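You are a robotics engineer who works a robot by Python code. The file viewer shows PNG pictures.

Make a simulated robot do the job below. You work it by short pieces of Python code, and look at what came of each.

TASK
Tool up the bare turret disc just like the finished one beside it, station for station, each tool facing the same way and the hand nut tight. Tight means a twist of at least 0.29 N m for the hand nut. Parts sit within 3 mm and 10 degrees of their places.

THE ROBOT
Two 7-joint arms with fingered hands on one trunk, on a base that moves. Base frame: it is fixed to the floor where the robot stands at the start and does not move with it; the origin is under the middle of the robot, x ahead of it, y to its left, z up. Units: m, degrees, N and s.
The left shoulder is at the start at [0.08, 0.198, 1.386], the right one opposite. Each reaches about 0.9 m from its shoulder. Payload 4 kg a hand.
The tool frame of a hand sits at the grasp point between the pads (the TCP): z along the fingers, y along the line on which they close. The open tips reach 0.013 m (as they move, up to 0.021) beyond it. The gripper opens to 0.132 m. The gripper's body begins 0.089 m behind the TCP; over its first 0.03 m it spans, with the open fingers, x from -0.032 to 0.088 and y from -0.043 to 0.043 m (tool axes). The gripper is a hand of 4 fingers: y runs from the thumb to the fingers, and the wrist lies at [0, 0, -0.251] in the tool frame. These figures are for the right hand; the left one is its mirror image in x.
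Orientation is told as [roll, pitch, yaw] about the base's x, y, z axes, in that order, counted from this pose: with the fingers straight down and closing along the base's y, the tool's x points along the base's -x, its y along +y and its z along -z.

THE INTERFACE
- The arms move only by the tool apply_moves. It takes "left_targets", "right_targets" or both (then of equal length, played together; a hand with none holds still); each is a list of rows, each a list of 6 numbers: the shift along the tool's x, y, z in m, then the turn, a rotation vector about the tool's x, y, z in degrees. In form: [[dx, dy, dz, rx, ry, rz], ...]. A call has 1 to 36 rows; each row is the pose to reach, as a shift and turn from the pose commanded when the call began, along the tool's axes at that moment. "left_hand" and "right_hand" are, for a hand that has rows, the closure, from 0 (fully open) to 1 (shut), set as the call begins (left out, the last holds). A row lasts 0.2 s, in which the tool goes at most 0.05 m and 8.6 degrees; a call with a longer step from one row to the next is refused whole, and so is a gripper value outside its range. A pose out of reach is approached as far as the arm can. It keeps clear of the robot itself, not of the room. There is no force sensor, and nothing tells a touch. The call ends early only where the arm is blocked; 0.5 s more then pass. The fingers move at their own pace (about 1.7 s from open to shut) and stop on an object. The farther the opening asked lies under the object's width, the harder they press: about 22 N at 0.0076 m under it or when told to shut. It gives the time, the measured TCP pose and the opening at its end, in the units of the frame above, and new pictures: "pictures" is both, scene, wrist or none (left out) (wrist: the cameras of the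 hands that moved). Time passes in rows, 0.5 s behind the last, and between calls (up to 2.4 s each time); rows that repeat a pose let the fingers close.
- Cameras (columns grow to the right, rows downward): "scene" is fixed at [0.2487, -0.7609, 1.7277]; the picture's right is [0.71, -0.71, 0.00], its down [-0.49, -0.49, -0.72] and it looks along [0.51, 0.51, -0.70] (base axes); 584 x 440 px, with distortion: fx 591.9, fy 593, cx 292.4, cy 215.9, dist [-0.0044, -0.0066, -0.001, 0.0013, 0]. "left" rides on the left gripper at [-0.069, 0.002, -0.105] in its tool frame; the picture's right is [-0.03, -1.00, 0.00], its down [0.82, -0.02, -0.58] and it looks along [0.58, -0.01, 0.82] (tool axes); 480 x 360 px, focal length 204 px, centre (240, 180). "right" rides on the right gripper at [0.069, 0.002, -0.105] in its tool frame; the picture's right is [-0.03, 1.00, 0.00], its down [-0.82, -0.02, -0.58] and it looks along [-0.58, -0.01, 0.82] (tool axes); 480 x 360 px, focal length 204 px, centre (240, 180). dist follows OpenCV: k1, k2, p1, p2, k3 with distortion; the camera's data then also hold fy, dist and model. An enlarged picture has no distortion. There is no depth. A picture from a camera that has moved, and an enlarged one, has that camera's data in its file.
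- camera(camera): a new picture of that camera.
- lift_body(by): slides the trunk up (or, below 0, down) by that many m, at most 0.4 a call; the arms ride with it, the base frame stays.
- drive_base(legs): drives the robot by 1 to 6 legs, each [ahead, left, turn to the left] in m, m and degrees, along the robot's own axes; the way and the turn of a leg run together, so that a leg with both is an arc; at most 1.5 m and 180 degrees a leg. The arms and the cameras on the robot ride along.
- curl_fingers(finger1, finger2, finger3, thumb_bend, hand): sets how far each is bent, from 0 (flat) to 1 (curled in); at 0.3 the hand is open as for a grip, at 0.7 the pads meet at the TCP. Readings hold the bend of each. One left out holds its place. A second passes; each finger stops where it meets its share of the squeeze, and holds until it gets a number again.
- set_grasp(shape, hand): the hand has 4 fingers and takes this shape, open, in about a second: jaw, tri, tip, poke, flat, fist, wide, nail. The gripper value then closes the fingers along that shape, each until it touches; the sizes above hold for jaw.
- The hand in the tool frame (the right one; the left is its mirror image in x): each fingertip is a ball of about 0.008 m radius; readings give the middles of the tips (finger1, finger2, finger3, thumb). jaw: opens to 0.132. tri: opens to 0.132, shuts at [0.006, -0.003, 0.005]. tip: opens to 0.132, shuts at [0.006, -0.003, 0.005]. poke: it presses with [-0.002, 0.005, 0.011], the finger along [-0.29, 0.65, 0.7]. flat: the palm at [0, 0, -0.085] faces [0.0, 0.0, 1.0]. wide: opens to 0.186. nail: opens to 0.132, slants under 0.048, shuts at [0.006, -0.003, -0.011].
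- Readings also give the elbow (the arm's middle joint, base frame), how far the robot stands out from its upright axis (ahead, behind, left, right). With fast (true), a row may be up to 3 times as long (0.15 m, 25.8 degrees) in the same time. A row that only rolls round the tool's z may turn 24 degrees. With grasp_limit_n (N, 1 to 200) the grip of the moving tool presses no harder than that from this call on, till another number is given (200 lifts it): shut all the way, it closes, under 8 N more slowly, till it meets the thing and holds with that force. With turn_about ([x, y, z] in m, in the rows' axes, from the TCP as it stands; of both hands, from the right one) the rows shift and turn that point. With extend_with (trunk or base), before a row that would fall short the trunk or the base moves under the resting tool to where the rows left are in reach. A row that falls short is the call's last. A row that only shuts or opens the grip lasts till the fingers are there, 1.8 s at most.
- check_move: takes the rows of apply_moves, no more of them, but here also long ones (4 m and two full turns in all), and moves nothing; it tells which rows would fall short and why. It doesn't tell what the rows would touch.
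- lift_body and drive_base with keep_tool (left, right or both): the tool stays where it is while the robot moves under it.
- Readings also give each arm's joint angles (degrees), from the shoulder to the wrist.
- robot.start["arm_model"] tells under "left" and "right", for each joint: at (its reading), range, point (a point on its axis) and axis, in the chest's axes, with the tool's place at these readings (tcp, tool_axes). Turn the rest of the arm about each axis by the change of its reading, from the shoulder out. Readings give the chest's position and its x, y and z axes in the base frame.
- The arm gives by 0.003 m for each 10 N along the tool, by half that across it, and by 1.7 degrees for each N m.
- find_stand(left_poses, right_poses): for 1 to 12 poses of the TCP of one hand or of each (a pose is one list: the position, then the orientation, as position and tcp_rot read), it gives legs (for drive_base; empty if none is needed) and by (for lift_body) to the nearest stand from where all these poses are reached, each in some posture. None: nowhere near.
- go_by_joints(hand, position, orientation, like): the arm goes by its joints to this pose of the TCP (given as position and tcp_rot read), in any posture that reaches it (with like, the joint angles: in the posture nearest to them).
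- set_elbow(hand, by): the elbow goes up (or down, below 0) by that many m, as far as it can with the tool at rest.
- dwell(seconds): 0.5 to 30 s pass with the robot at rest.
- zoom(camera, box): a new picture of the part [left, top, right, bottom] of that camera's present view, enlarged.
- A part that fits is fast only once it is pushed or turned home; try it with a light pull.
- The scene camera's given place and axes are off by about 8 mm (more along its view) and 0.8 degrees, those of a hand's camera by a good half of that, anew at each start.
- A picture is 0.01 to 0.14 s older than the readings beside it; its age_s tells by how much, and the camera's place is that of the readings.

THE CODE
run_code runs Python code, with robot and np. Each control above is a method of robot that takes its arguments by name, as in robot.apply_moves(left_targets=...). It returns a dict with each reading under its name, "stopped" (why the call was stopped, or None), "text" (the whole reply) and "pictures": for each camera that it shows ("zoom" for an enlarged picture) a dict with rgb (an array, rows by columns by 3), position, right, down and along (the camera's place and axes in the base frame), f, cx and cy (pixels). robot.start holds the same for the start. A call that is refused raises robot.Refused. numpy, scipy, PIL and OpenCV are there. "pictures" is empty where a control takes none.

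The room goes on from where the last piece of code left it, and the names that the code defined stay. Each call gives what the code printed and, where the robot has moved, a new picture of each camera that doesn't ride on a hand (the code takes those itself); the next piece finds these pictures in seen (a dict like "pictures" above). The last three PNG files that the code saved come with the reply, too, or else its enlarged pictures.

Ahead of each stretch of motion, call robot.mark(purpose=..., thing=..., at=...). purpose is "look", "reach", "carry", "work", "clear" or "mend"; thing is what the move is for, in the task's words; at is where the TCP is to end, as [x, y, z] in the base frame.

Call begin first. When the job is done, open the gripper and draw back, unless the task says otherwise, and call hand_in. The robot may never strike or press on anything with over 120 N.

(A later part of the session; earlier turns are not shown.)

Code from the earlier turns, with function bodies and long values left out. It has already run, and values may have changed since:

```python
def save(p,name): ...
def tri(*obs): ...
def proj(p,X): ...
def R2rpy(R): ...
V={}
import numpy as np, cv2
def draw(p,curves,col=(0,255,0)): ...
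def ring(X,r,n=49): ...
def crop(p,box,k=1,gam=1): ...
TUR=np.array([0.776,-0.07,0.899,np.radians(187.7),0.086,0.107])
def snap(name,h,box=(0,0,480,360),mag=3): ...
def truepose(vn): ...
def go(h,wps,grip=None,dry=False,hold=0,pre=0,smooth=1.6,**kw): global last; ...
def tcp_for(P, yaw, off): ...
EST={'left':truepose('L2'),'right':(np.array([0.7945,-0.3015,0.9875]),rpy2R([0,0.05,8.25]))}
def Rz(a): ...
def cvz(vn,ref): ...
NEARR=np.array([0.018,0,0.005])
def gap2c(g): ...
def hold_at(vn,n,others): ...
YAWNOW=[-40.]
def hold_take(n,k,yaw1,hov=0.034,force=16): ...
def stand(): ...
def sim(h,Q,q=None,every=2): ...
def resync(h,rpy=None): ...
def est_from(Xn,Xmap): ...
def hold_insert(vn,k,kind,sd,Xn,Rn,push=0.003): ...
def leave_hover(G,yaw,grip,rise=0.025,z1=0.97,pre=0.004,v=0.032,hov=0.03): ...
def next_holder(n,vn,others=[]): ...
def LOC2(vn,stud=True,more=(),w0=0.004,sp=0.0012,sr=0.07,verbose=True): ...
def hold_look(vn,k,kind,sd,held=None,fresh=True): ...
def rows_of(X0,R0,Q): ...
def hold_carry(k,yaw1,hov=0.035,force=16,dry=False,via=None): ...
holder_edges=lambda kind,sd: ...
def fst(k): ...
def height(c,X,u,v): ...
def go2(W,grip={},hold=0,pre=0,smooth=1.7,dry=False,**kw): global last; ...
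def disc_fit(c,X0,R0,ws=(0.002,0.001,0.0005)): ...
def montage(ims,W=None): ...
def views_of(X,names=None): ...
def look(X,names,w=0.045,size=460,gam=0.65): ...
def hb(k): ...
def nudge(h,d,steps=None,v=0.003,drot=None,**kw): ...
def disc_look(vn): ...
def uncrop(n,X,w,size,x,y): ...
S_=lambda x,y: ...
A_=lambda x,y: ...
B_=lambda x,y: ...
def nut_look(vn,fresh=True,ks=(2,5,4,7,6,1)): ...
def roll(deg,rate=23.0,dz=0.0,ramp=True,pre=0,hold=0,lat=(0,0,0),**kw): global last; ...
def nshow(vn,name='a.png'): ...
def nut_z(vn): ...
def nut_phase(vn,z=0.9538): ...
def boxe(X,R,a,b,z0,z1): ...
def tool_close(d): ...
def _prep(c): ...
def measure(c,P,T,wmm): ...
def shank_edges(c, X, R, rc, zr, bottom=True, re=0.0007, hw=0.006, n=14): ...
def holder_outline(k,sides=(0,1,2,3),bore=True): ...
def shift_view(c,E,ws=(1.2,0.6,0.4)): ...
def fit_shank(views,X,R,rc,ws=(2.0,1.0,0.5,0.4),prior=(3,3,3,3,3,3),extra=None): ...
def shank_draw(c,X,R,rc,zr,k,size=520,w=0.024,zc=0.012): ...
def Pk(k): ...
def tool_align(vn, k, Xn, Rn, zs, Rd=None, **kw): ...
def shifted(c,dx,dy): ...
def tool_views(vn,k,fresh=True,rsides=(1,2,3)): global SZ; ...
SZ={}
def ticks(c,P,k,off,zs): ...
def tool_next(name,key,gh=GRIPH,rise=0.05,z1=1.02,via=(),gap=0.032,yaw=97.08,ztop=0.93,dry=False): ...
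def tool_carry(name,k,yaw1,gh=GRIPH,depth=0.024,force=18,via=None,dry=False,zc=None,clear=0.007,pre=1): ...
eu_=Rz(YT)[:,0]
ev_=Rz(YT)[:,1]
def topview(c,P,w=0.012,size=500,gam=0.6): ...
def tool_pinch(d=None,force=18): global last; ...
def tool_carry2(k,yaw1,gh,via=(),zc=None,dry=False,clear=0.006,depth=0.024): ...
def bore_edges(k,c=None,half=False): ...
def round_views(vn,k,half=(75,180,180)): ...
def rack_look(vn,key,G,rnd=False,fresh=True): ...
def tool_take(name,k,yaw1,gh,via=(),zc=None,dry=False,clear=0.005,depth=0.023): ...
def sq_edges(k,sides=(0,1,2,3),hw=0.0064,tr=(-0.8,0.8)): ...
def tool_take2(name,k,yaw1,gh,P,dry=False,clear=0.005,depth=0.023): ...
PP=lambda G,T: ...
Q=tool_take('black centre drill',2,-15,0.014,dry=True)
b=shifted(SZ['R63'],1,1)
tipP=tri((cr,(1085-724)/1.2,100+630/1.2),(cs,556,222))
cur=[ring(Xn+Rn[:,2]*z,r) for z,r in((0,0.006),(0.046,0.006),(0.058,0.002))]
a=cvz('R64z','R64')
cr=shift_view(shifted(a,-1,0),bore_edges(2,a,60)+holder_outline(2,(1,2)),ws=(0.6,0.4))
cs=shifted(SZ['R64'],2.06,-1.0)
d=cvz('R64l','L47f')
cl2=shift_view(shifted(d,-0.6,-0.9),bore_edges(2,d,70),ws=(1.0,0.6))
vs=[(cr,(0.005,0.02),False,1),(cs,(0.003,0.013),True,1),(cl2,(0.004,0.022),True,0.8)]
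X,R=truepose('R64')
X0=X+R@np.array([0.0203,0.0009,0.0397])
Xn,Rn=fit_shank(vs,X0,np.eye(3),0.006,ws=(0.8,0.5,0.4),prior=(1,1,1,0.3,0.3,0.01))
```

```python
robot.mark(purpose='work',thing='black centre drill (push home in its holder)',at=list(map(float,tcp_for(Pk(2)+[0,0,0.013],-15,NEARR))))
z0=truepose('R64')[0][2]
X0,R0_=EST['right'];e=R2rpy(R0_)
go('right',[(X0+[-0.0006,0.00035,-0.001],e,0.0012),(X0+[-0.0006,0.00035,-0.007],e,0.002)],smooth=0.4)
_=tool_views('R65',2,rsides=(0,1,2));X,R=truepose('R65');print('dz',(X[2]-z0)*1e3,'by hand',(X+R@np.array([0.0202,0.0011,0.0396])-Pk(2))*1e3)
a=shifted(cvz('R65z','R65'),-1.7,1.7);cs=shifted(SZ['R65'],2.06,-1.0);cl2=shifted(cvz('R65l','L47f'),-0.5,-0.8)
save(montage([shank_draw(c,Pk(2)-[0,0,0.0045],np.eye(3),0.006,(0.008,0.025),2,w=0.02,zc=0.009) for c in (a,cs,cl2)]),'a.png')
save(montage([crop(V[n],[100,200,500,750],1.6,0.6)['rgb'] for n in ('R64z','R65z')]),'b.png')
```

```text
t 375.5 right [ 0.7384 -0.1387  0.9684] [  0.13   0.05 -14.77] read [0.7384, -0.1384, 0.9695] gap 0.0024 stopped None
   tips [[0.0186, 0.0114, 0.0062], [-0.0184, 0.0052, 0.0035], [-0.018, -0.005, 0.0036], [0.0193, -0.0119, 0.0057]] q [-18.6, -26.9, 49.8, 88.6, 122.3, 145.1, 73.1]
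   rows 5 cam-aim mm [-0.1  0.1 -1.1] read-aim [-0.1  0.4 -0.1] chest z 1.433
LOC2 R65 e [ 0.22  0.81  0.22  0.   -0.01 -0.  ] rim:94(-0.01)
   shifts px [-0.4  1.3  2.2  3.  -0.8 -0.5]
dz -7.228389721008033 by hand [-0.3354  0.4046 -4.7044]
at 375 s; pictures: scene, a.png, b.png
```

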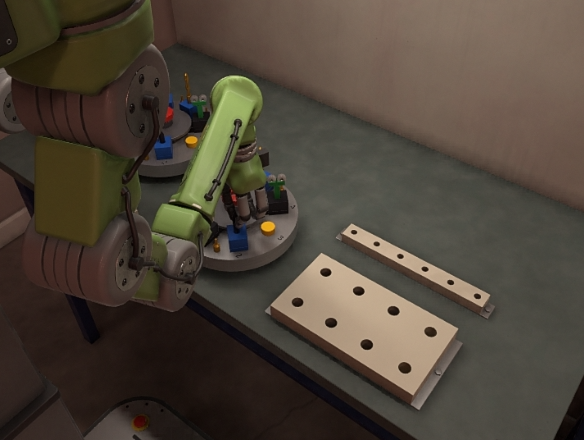

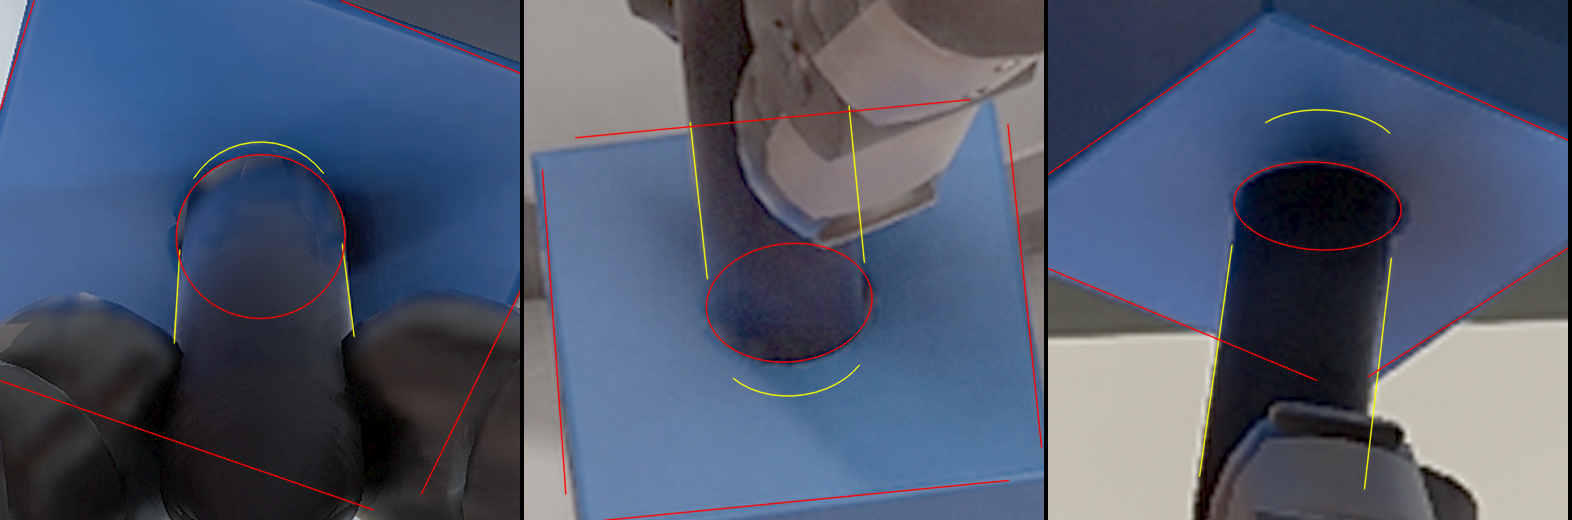

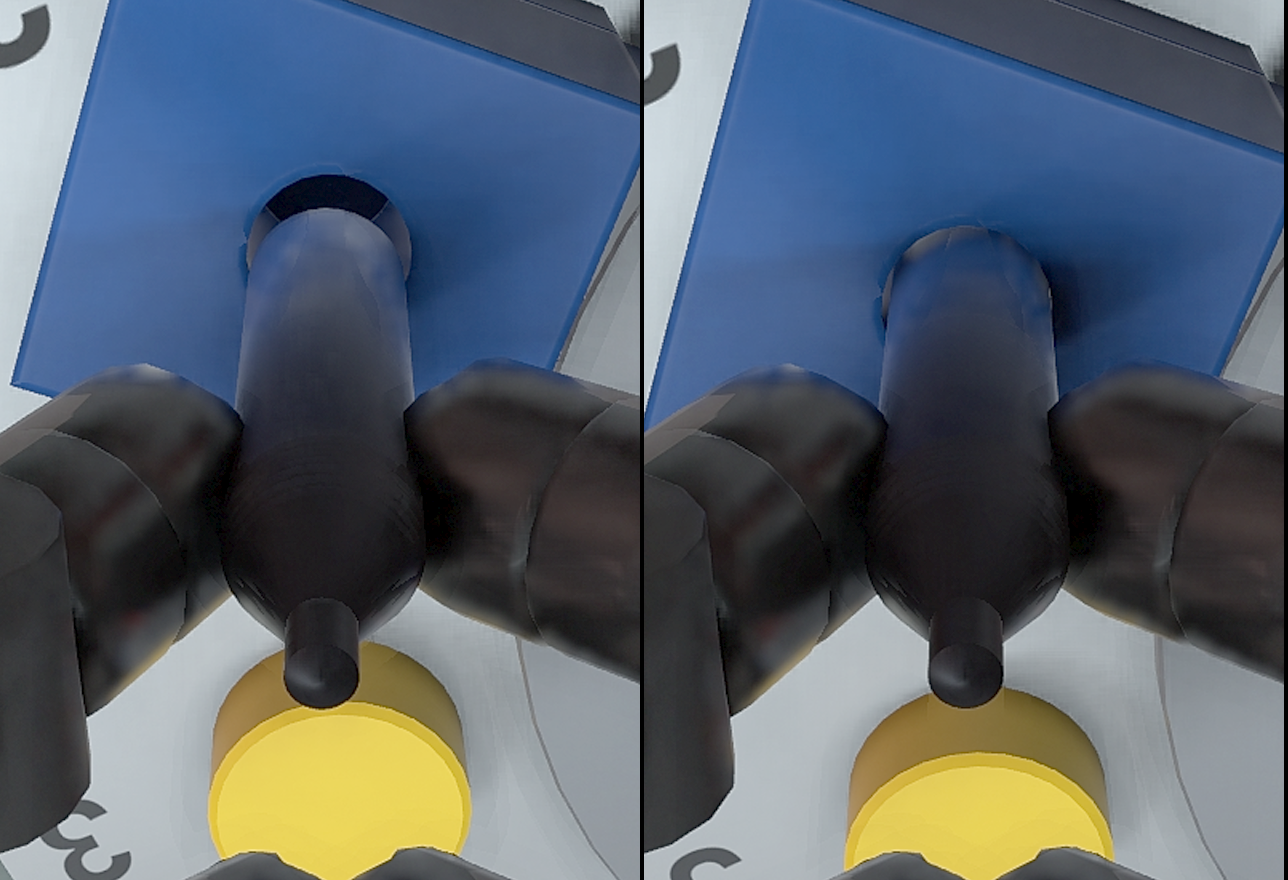

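```python
z0=truepose('R65')[0][2]
X0,R0_=EST['right'];e=R2rpy(R0_)
go('right',[(X0+[0.0002,0,-0.0226],e,0.006)],smooth=0.6)
_=tool_views('R66',2,rsides=(0,1,2));X,R=truepose('R66');print('dz',(X[2]-z0)*1e3,'by hand',(X+R@np.array([0.0202,0.0011,0.0396])-Pk(2))*1e3)
a=shifted(cvz('R66z','R66'),-1.7,1.7)
save(montage([crop(V['R65z'],[100,200,500,750],1.6,0.6)['rgb'],draw(crop(a,[100,200,500,750],1.6,0.6),[ring(Pk(2)*[1,1,0]+[0,0,0.9690],0.002),ring(Pk(2),0.0063)],(255,0,0))['rgb']]),'b.png')
```

```text
t 376.9 right [ 0.7391 -0.1374  0.9487] [  0.25  -0.03 -14.81] read [0.7399, -0.1372, 0.9489] gap 0.0028 stopped None
   tips [[0.0184, 0.0105, 0.0057], [-0.0184, 0.0052, 0.0035], [-0.018, -0.005, 0.0036], [0.0196, -0.0098, 0.005]] q [-18.5, -24.8, 44.7, 89.2, 126.3, 140.1, 76.8]
   rows 5 cam-aim mm [0.4 1.3 1.8] read-aim [1.2 1.6 1.9] chest z 1.4331
LOC2 R66 e [-0.19 -0.06 -0.14 -0.01  0.    0.  ] rim:91(-0.01)
   shifts px [-0.9 -0.1  2.5  3.9 -1.7 -1.2]
dz -20.063044192486167 by hand [  0.0156   0.8207 -24.7924]
at 377 s; pictures: scene, b.png
```

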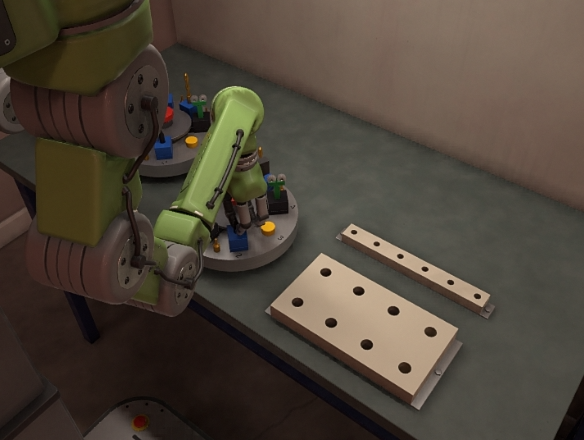

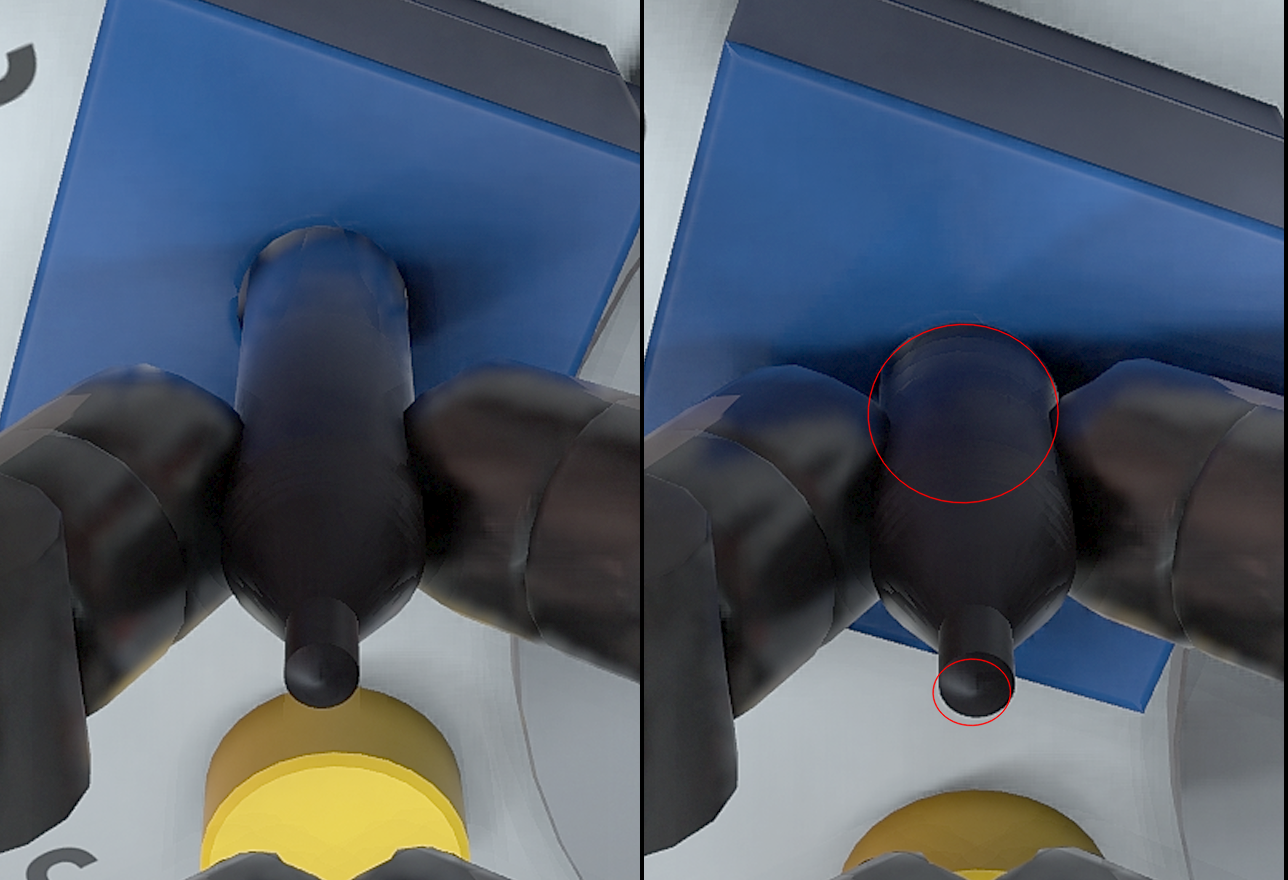

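```python
E_=np.array([0.715,-0.30,1.06])
robot.mark(purpose='clear',thing='black centre drill and the turret',at=list(map(float,E_)))
X0,R0_=EST['right'];e=R2rpy(R0_)
go('right',[(X0+[0,0,0.004],e,0.002),(X0+[0,0,0.055],e,0.02),(X0+[-0.003,-0.02,0.085],-10,0.025)],grip=gap2c(0.032),smooth=1.2)
go('right',[(E_+[0.004,0.03,-0.004],42,0.025,8.4),(E_,50,0.018,6)],grip=0.0,smooth=1.5)
YAWNOW[0]=50
snap('R67','right',(0,0,480,360),3);snap('L48','left',(0,0,480,360),3);snap('L48z','left',(160,170,320,330),6)
save(crop(V['R67'],[0,0,1440,1080],1,0.7),'a.png');save(crop(V['L48'],[0,0,1440,1080],1,0.7),'b.png');save(crop(V['L48z'],[0,0,960,960],1.2,0.65),'c.png')
```

```text
t 380.4 right [ 0.7352 -0.1593  1.0317] [ 0.13  0.26 -9.96] read [0.7355, -0.1606, 1.032] gap 0.0335 stopped None
   tips [[0.0177, 0.0246, 0.0045], [-0.0191, 0.024, 0.005], [-0.0179, -0.0252, 0.0044], [0.0195, -0.0244, 0.0053]] q [-15.4, -41.3, 76.9, 78.6, 116.8, 151.9, 59.4]
   rows 8 cam-aim mm [-0.5 -0.5 -0.3] read-aim [-0.2 -1.8  0. ] chest z 1.4332
NOT MOVED right hand would fall short: row 8, 9, 10 (row 8: the arm would meet the robot's body; short by 0.004 m and 1.0 degrees; no clear posture reaches the last pose from here; it does with the base -0.071 m ahead and 0.071 to the left; it does with the tool turned by [-10.0, -12.0, 0.0] degrees about the base axes; with extend_with the robot looks for a place from which the rows are in reach)
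right fingertips at the last pose, as now bent (base frame): [[0.685, -0.297, 1.054], [0.709, -0.27, 1.054], [0.746, -0.301, 1.054], [0.722, -0.329, 1.054]]
Traceback (most recent call last):
  File "code187", line 5, in <module>
    go('right',[(E_+[0.004,0.03,-0.004],42,0.025,8.4),(E_,50,0.018,6)],grip=0.0,smooth=1.5)
    ~~^^^^^^^^^^^^^^^^^^^^^^^^^^^^^^^^^^^^^^^^^^^^^^^^^^^^^^^^^^^^^^^^^^^^^^^^^^^^^^^^^^^^^
RuntimeError: check
at 380 s; pictures: scene
```

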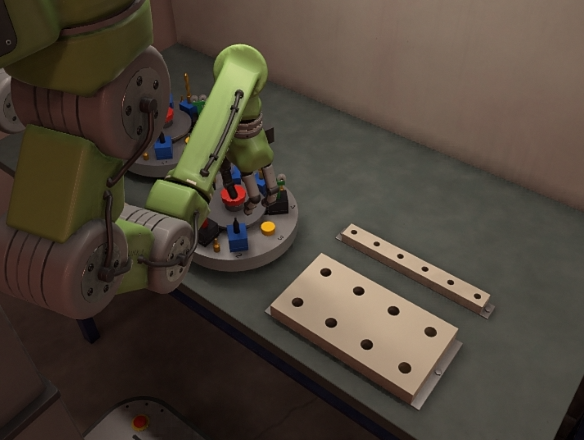

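```python
E_=np.array([0.81,-0.31,1.055])
robot.mark(purpose='clear',thing='turret',at=list(map(float,E_)))
W=[(E_+[-0.012,0.025,-0.003],54,0.03,8.4),(E_,62,0.018,7)]
Q=go('right',W,smooth=1.5,dry=True);sim('right',Q,every=3)
go('right',W,grip=0.0,smooth=1.5)
YAWNOW[0]=62
snap('R67','right',(0,0,480,360),3);snap('L48','left',(0,0,480,360),3);snap('L48z','left',(160,170,320,330),6)
save(crop(V['R67'],[0,0,1440,1080],1,0.7),'a.png');save(crop(V['L48'],[0,0,1440,1080],1,0.7),'b.png');save(crop(V['L48z'],[0,0,960,960],1.2,0.65),'c.png')
```

```text
11 rows every row is in reach
right fingertips at the last pose, as now bent (base frame): [[0.78, -0.313, 1.049], [0.798, -0.282, 1.049], [0.84, -0.304, 1.049], [0.823, -0.337, 1.049]]
   0 [ 0.738 -0.164  1.033] [-14. -42.  78.  78. 117. 151.  56.] 0.0 j3pt [-0.03  -0.224 -0.125]
   3 [ 0.761 -0.211  1.04 ] [ -5. -44.  85.  70. 121. 146.  27.] 0.0 j3pt [-0.038 -0.207 -0.121]
   6 [ 0.785 -0.259  1.048] [  4. -43.  92.  61. 124. 142.  -3.] 0.0 j3pt [-0.036 -0.189 -0.122]
   9 [ 0.807 -0.305  1.054] [ 12. -37.  94.  53. 125. 141. -29.] 0.0 j3pt [-0.022 -0.176 -0.133]
   10 [ 0.81  -0.31   1.055] [ 12. -37.  94.  52. 125. 141. -32.] 0.0 j3pt [-0.019 -0.175 -0.135]
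t 383.1 right [ 0.8121 -0.3103  1.0556] [-0.08  0.08 62.11] read [0.8108, -0.3087, 1.0549] gap 0.1314 stopped None
   tips [[0.018, 0.074, 0.0051], [-0.018, 0.0743, 0.0046], [-0.019, -0.0744, 0.0049], [0.0194, -0.0741, 0.0045]] q [12.0, -35.4, 92.5, 55.2, 120.4, 147.0, -36.1]
   rows 11 cam-aim mm [ 2.1 -0.3  0.6] read-aim [ 0.8  1.3 -0.1] chest z 1.4232
at 383 s; pictures: scene, a.png, b.png, c.png
```

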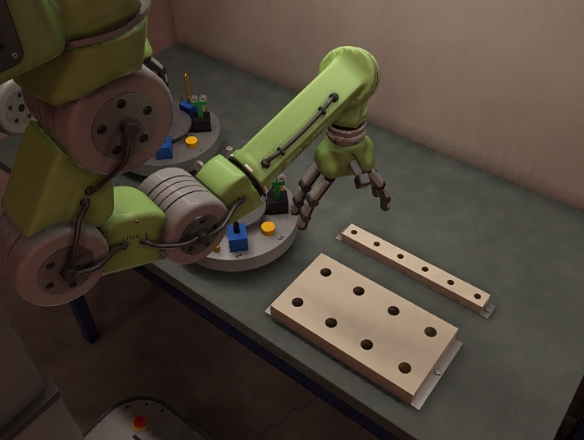

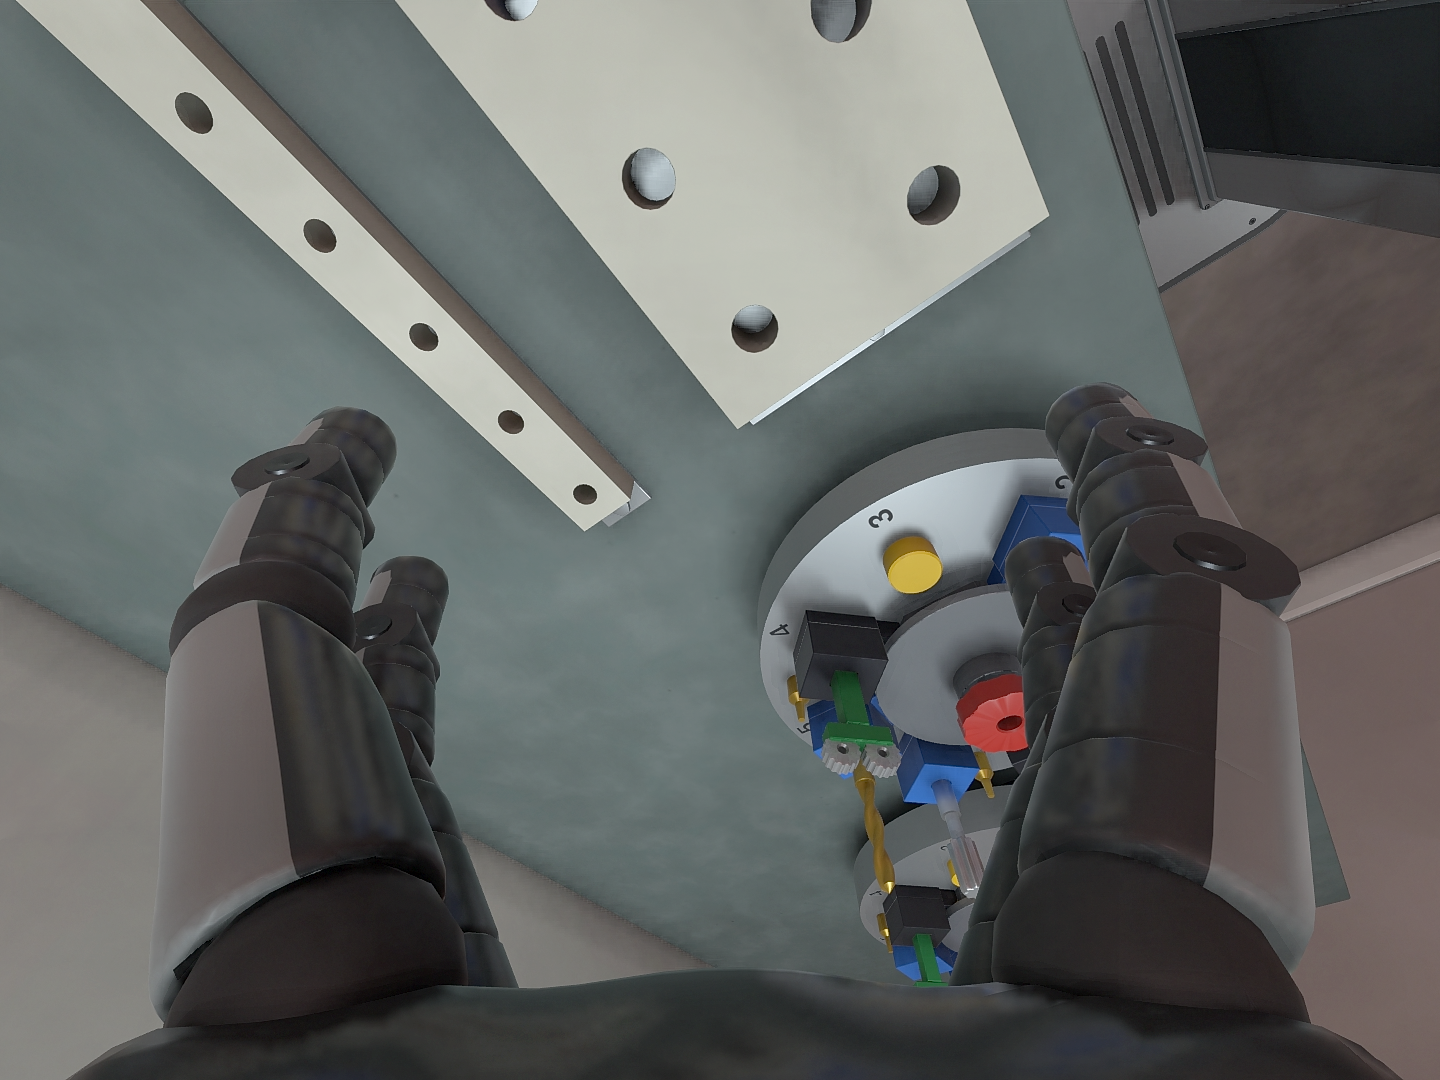

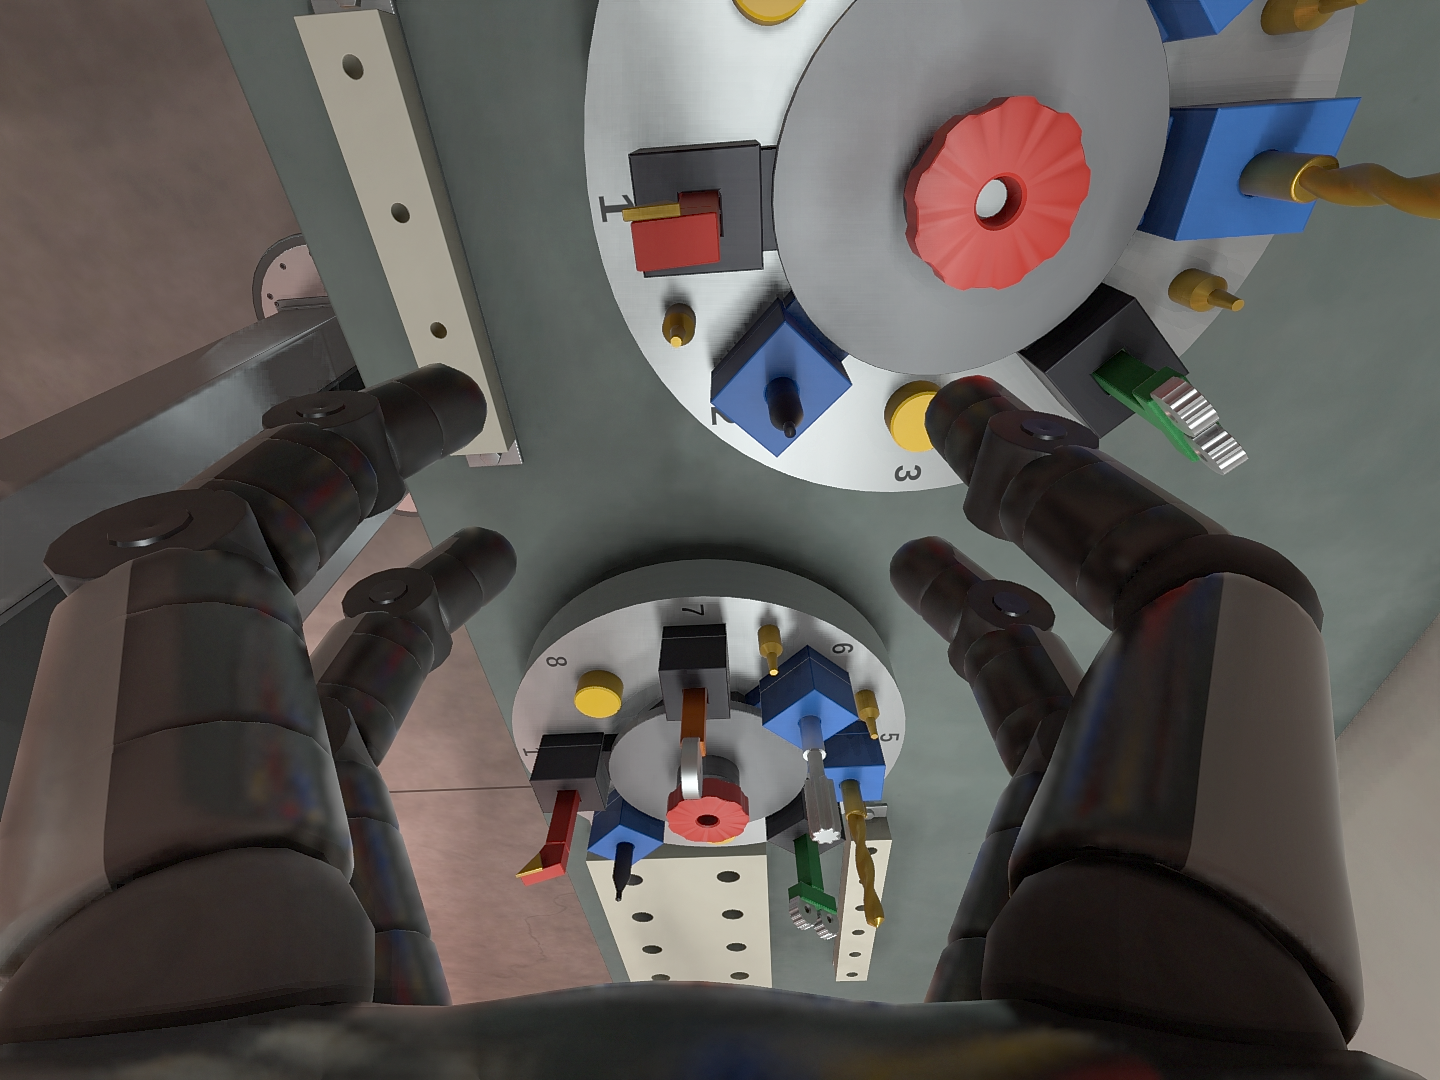

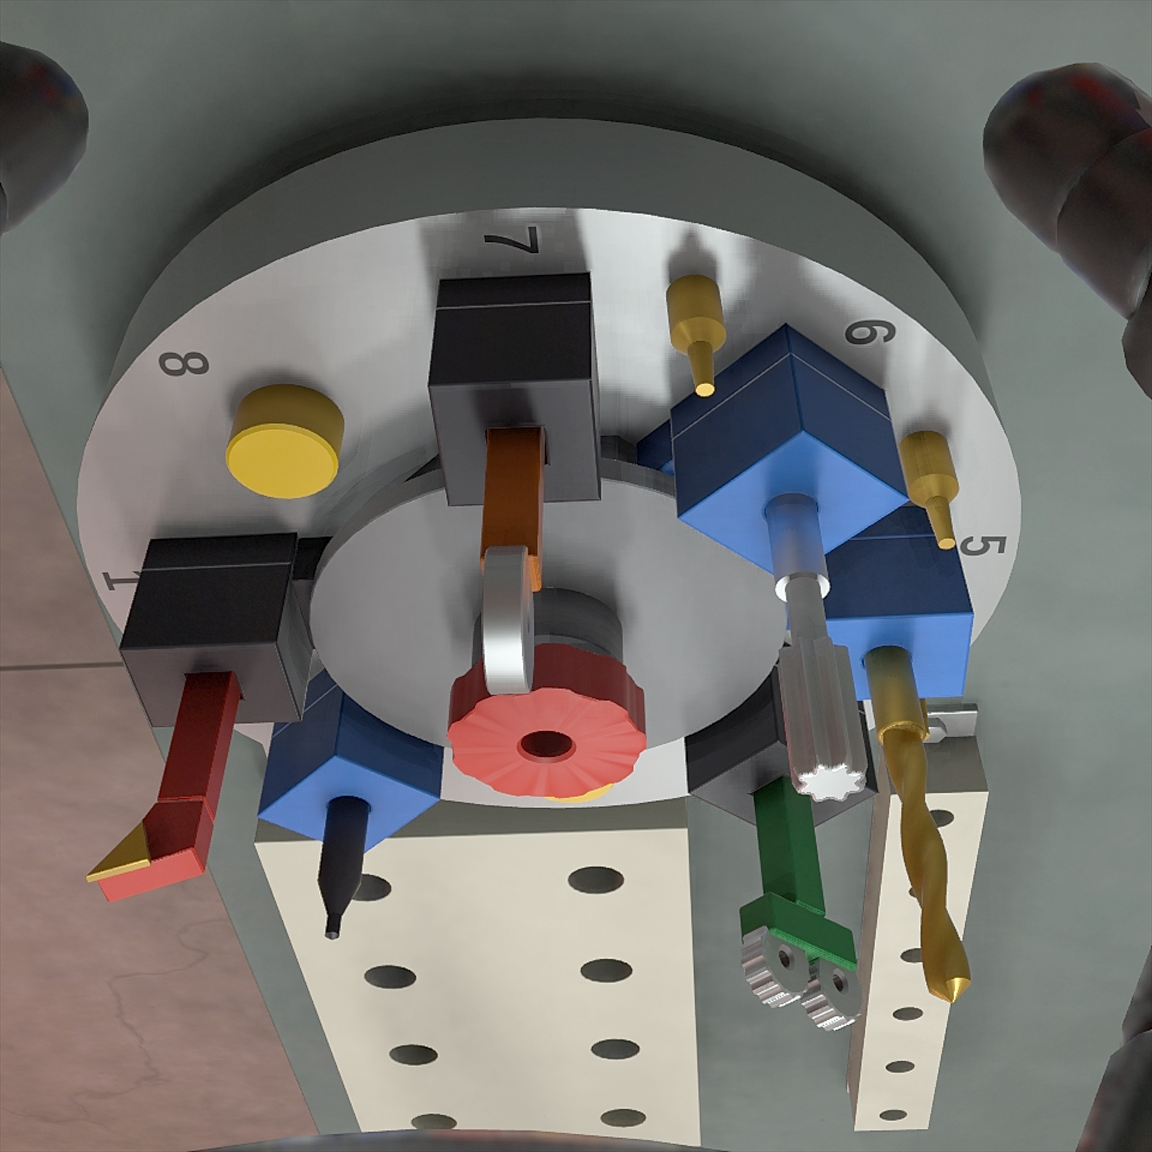

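```python
LOC2('L48',stud=False);LOC2('R67',stud=False)
snap('R67z','right',(245,190,350,310),6)
cl=cvz('L48z','L48');cr=cvz('R67z','R67')
tops={2:0.9697,5:1.0151,6:1.000}
cur=[ring(Pk(2)*[1,1,0]+[0,0,0.9690],0.002),ring(Pk(5)*[1,1,0]+[0,0,1.0151],0.0006),ring(Pk(6)*[1,1,0]+[0,0,1.000],0.007),ring(np.r_[TUR[:2],0.9537],0.0075)]
cur+=boxe(Pk(1),Rz(7.1),0.006,0.006,0.0,0.035)[1:2]+boxe(Pk(7),Rz(7.1),0.006,0.006,0.0,0.035)[1:2]+boxe(Pk(4),Rz(142.1),0.016,0.006,0.035,0.045)[:1]
for k in (2,5,6): cur.append(ring(Pk(k),0.0063))
ph=[np.array([np.r_[TUR[:2],0.9537]+r*np.array([np.cos(a),np.sin(a),0]) for r in(0.021,0.028)]) for a in np.radians(6.64+40*np.arange(9))]
save(draw(crop(cl,[50,330,850,880],1.8,0.65),cur+ph,(0,255,255)),'a.png');save(draw(crop(cr,[0,0,630,720],1.6,0.65),cur+ph,(0,255,255)),'b.png')
print('drill',tri((cl,953/1.2,1001/1.2),(cr,*proj(cr,Pk(5)*[1,1,0]+[0,0,1.0151]))),height(cl,Pk(5),953/1.2,1001/1.2),height(cl,Pk(6),831/1.2,781/1.2),height(cl,Pk(2),332/1.2,936/1.2),height(cl,np.r_[TUR[:2],0],547/1.2,744/1.2))
```

```text
LOC2 L48 e [ 0.7  -0.52  0.92  0.02  0.05  0.01] rim:207(-0.01)
LOC2 R67 e [-1.01  1.53 -1.57 -0.03 -0.    0.01] rim:133(0.00)
drill (array([ 0.861 , -0.0507,  1.0147]), [0.0001, 0.0001]) (np.float64(1.0144), np.float64(0.0003)) (np.float64(0.9993), np.float64(0.0)) (np.float64(0.9686), np.float64(0.0002)) (np.float64(0.9532), np.float64(0.0001))
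at 383 s; pictures: a.png, b.png
```

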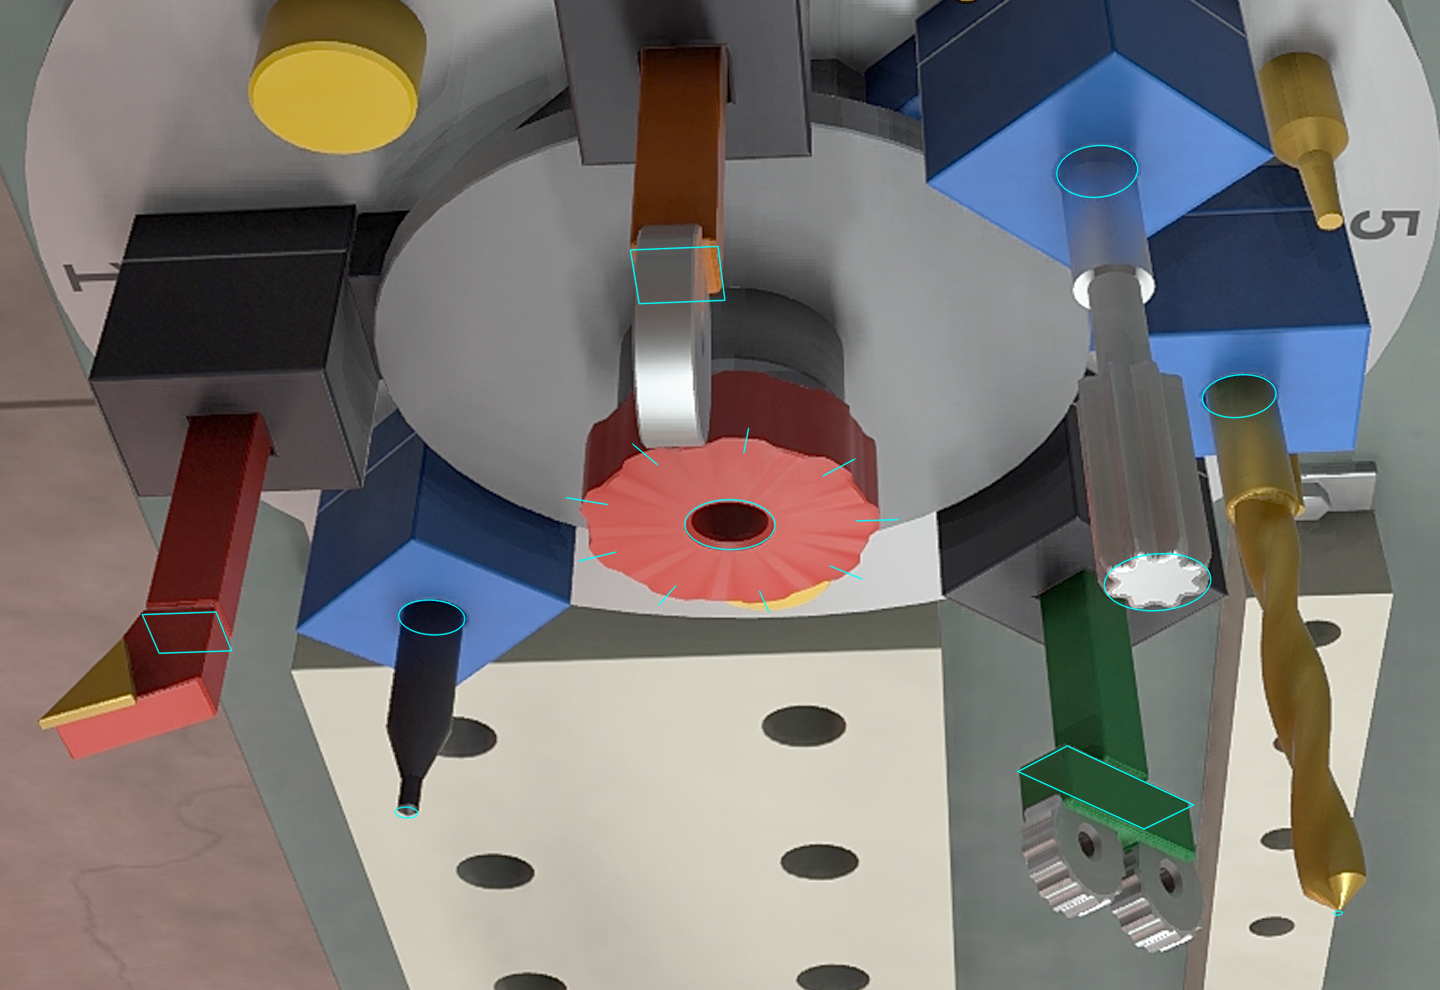

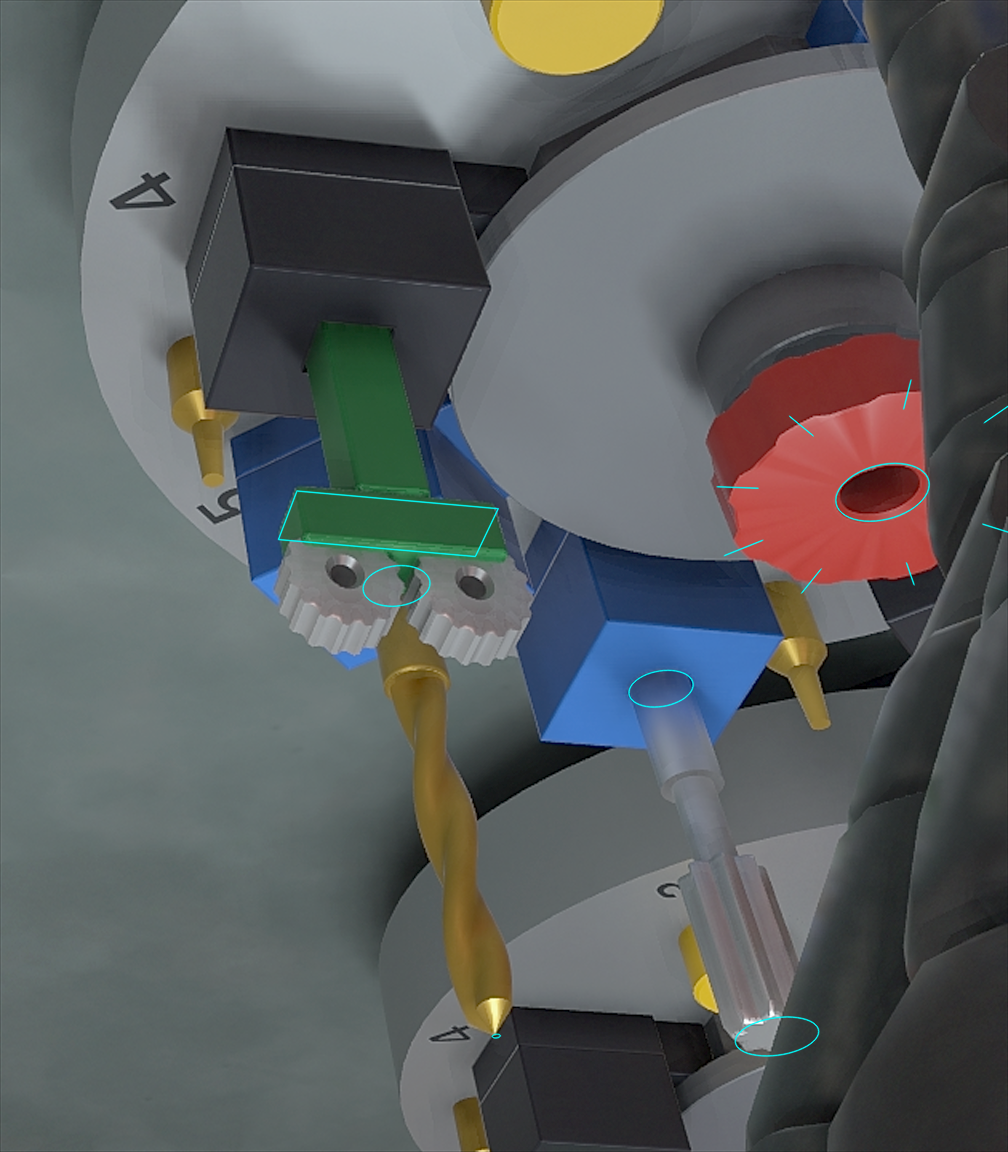

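Request:
hand_in()

```text
Handed in.
```

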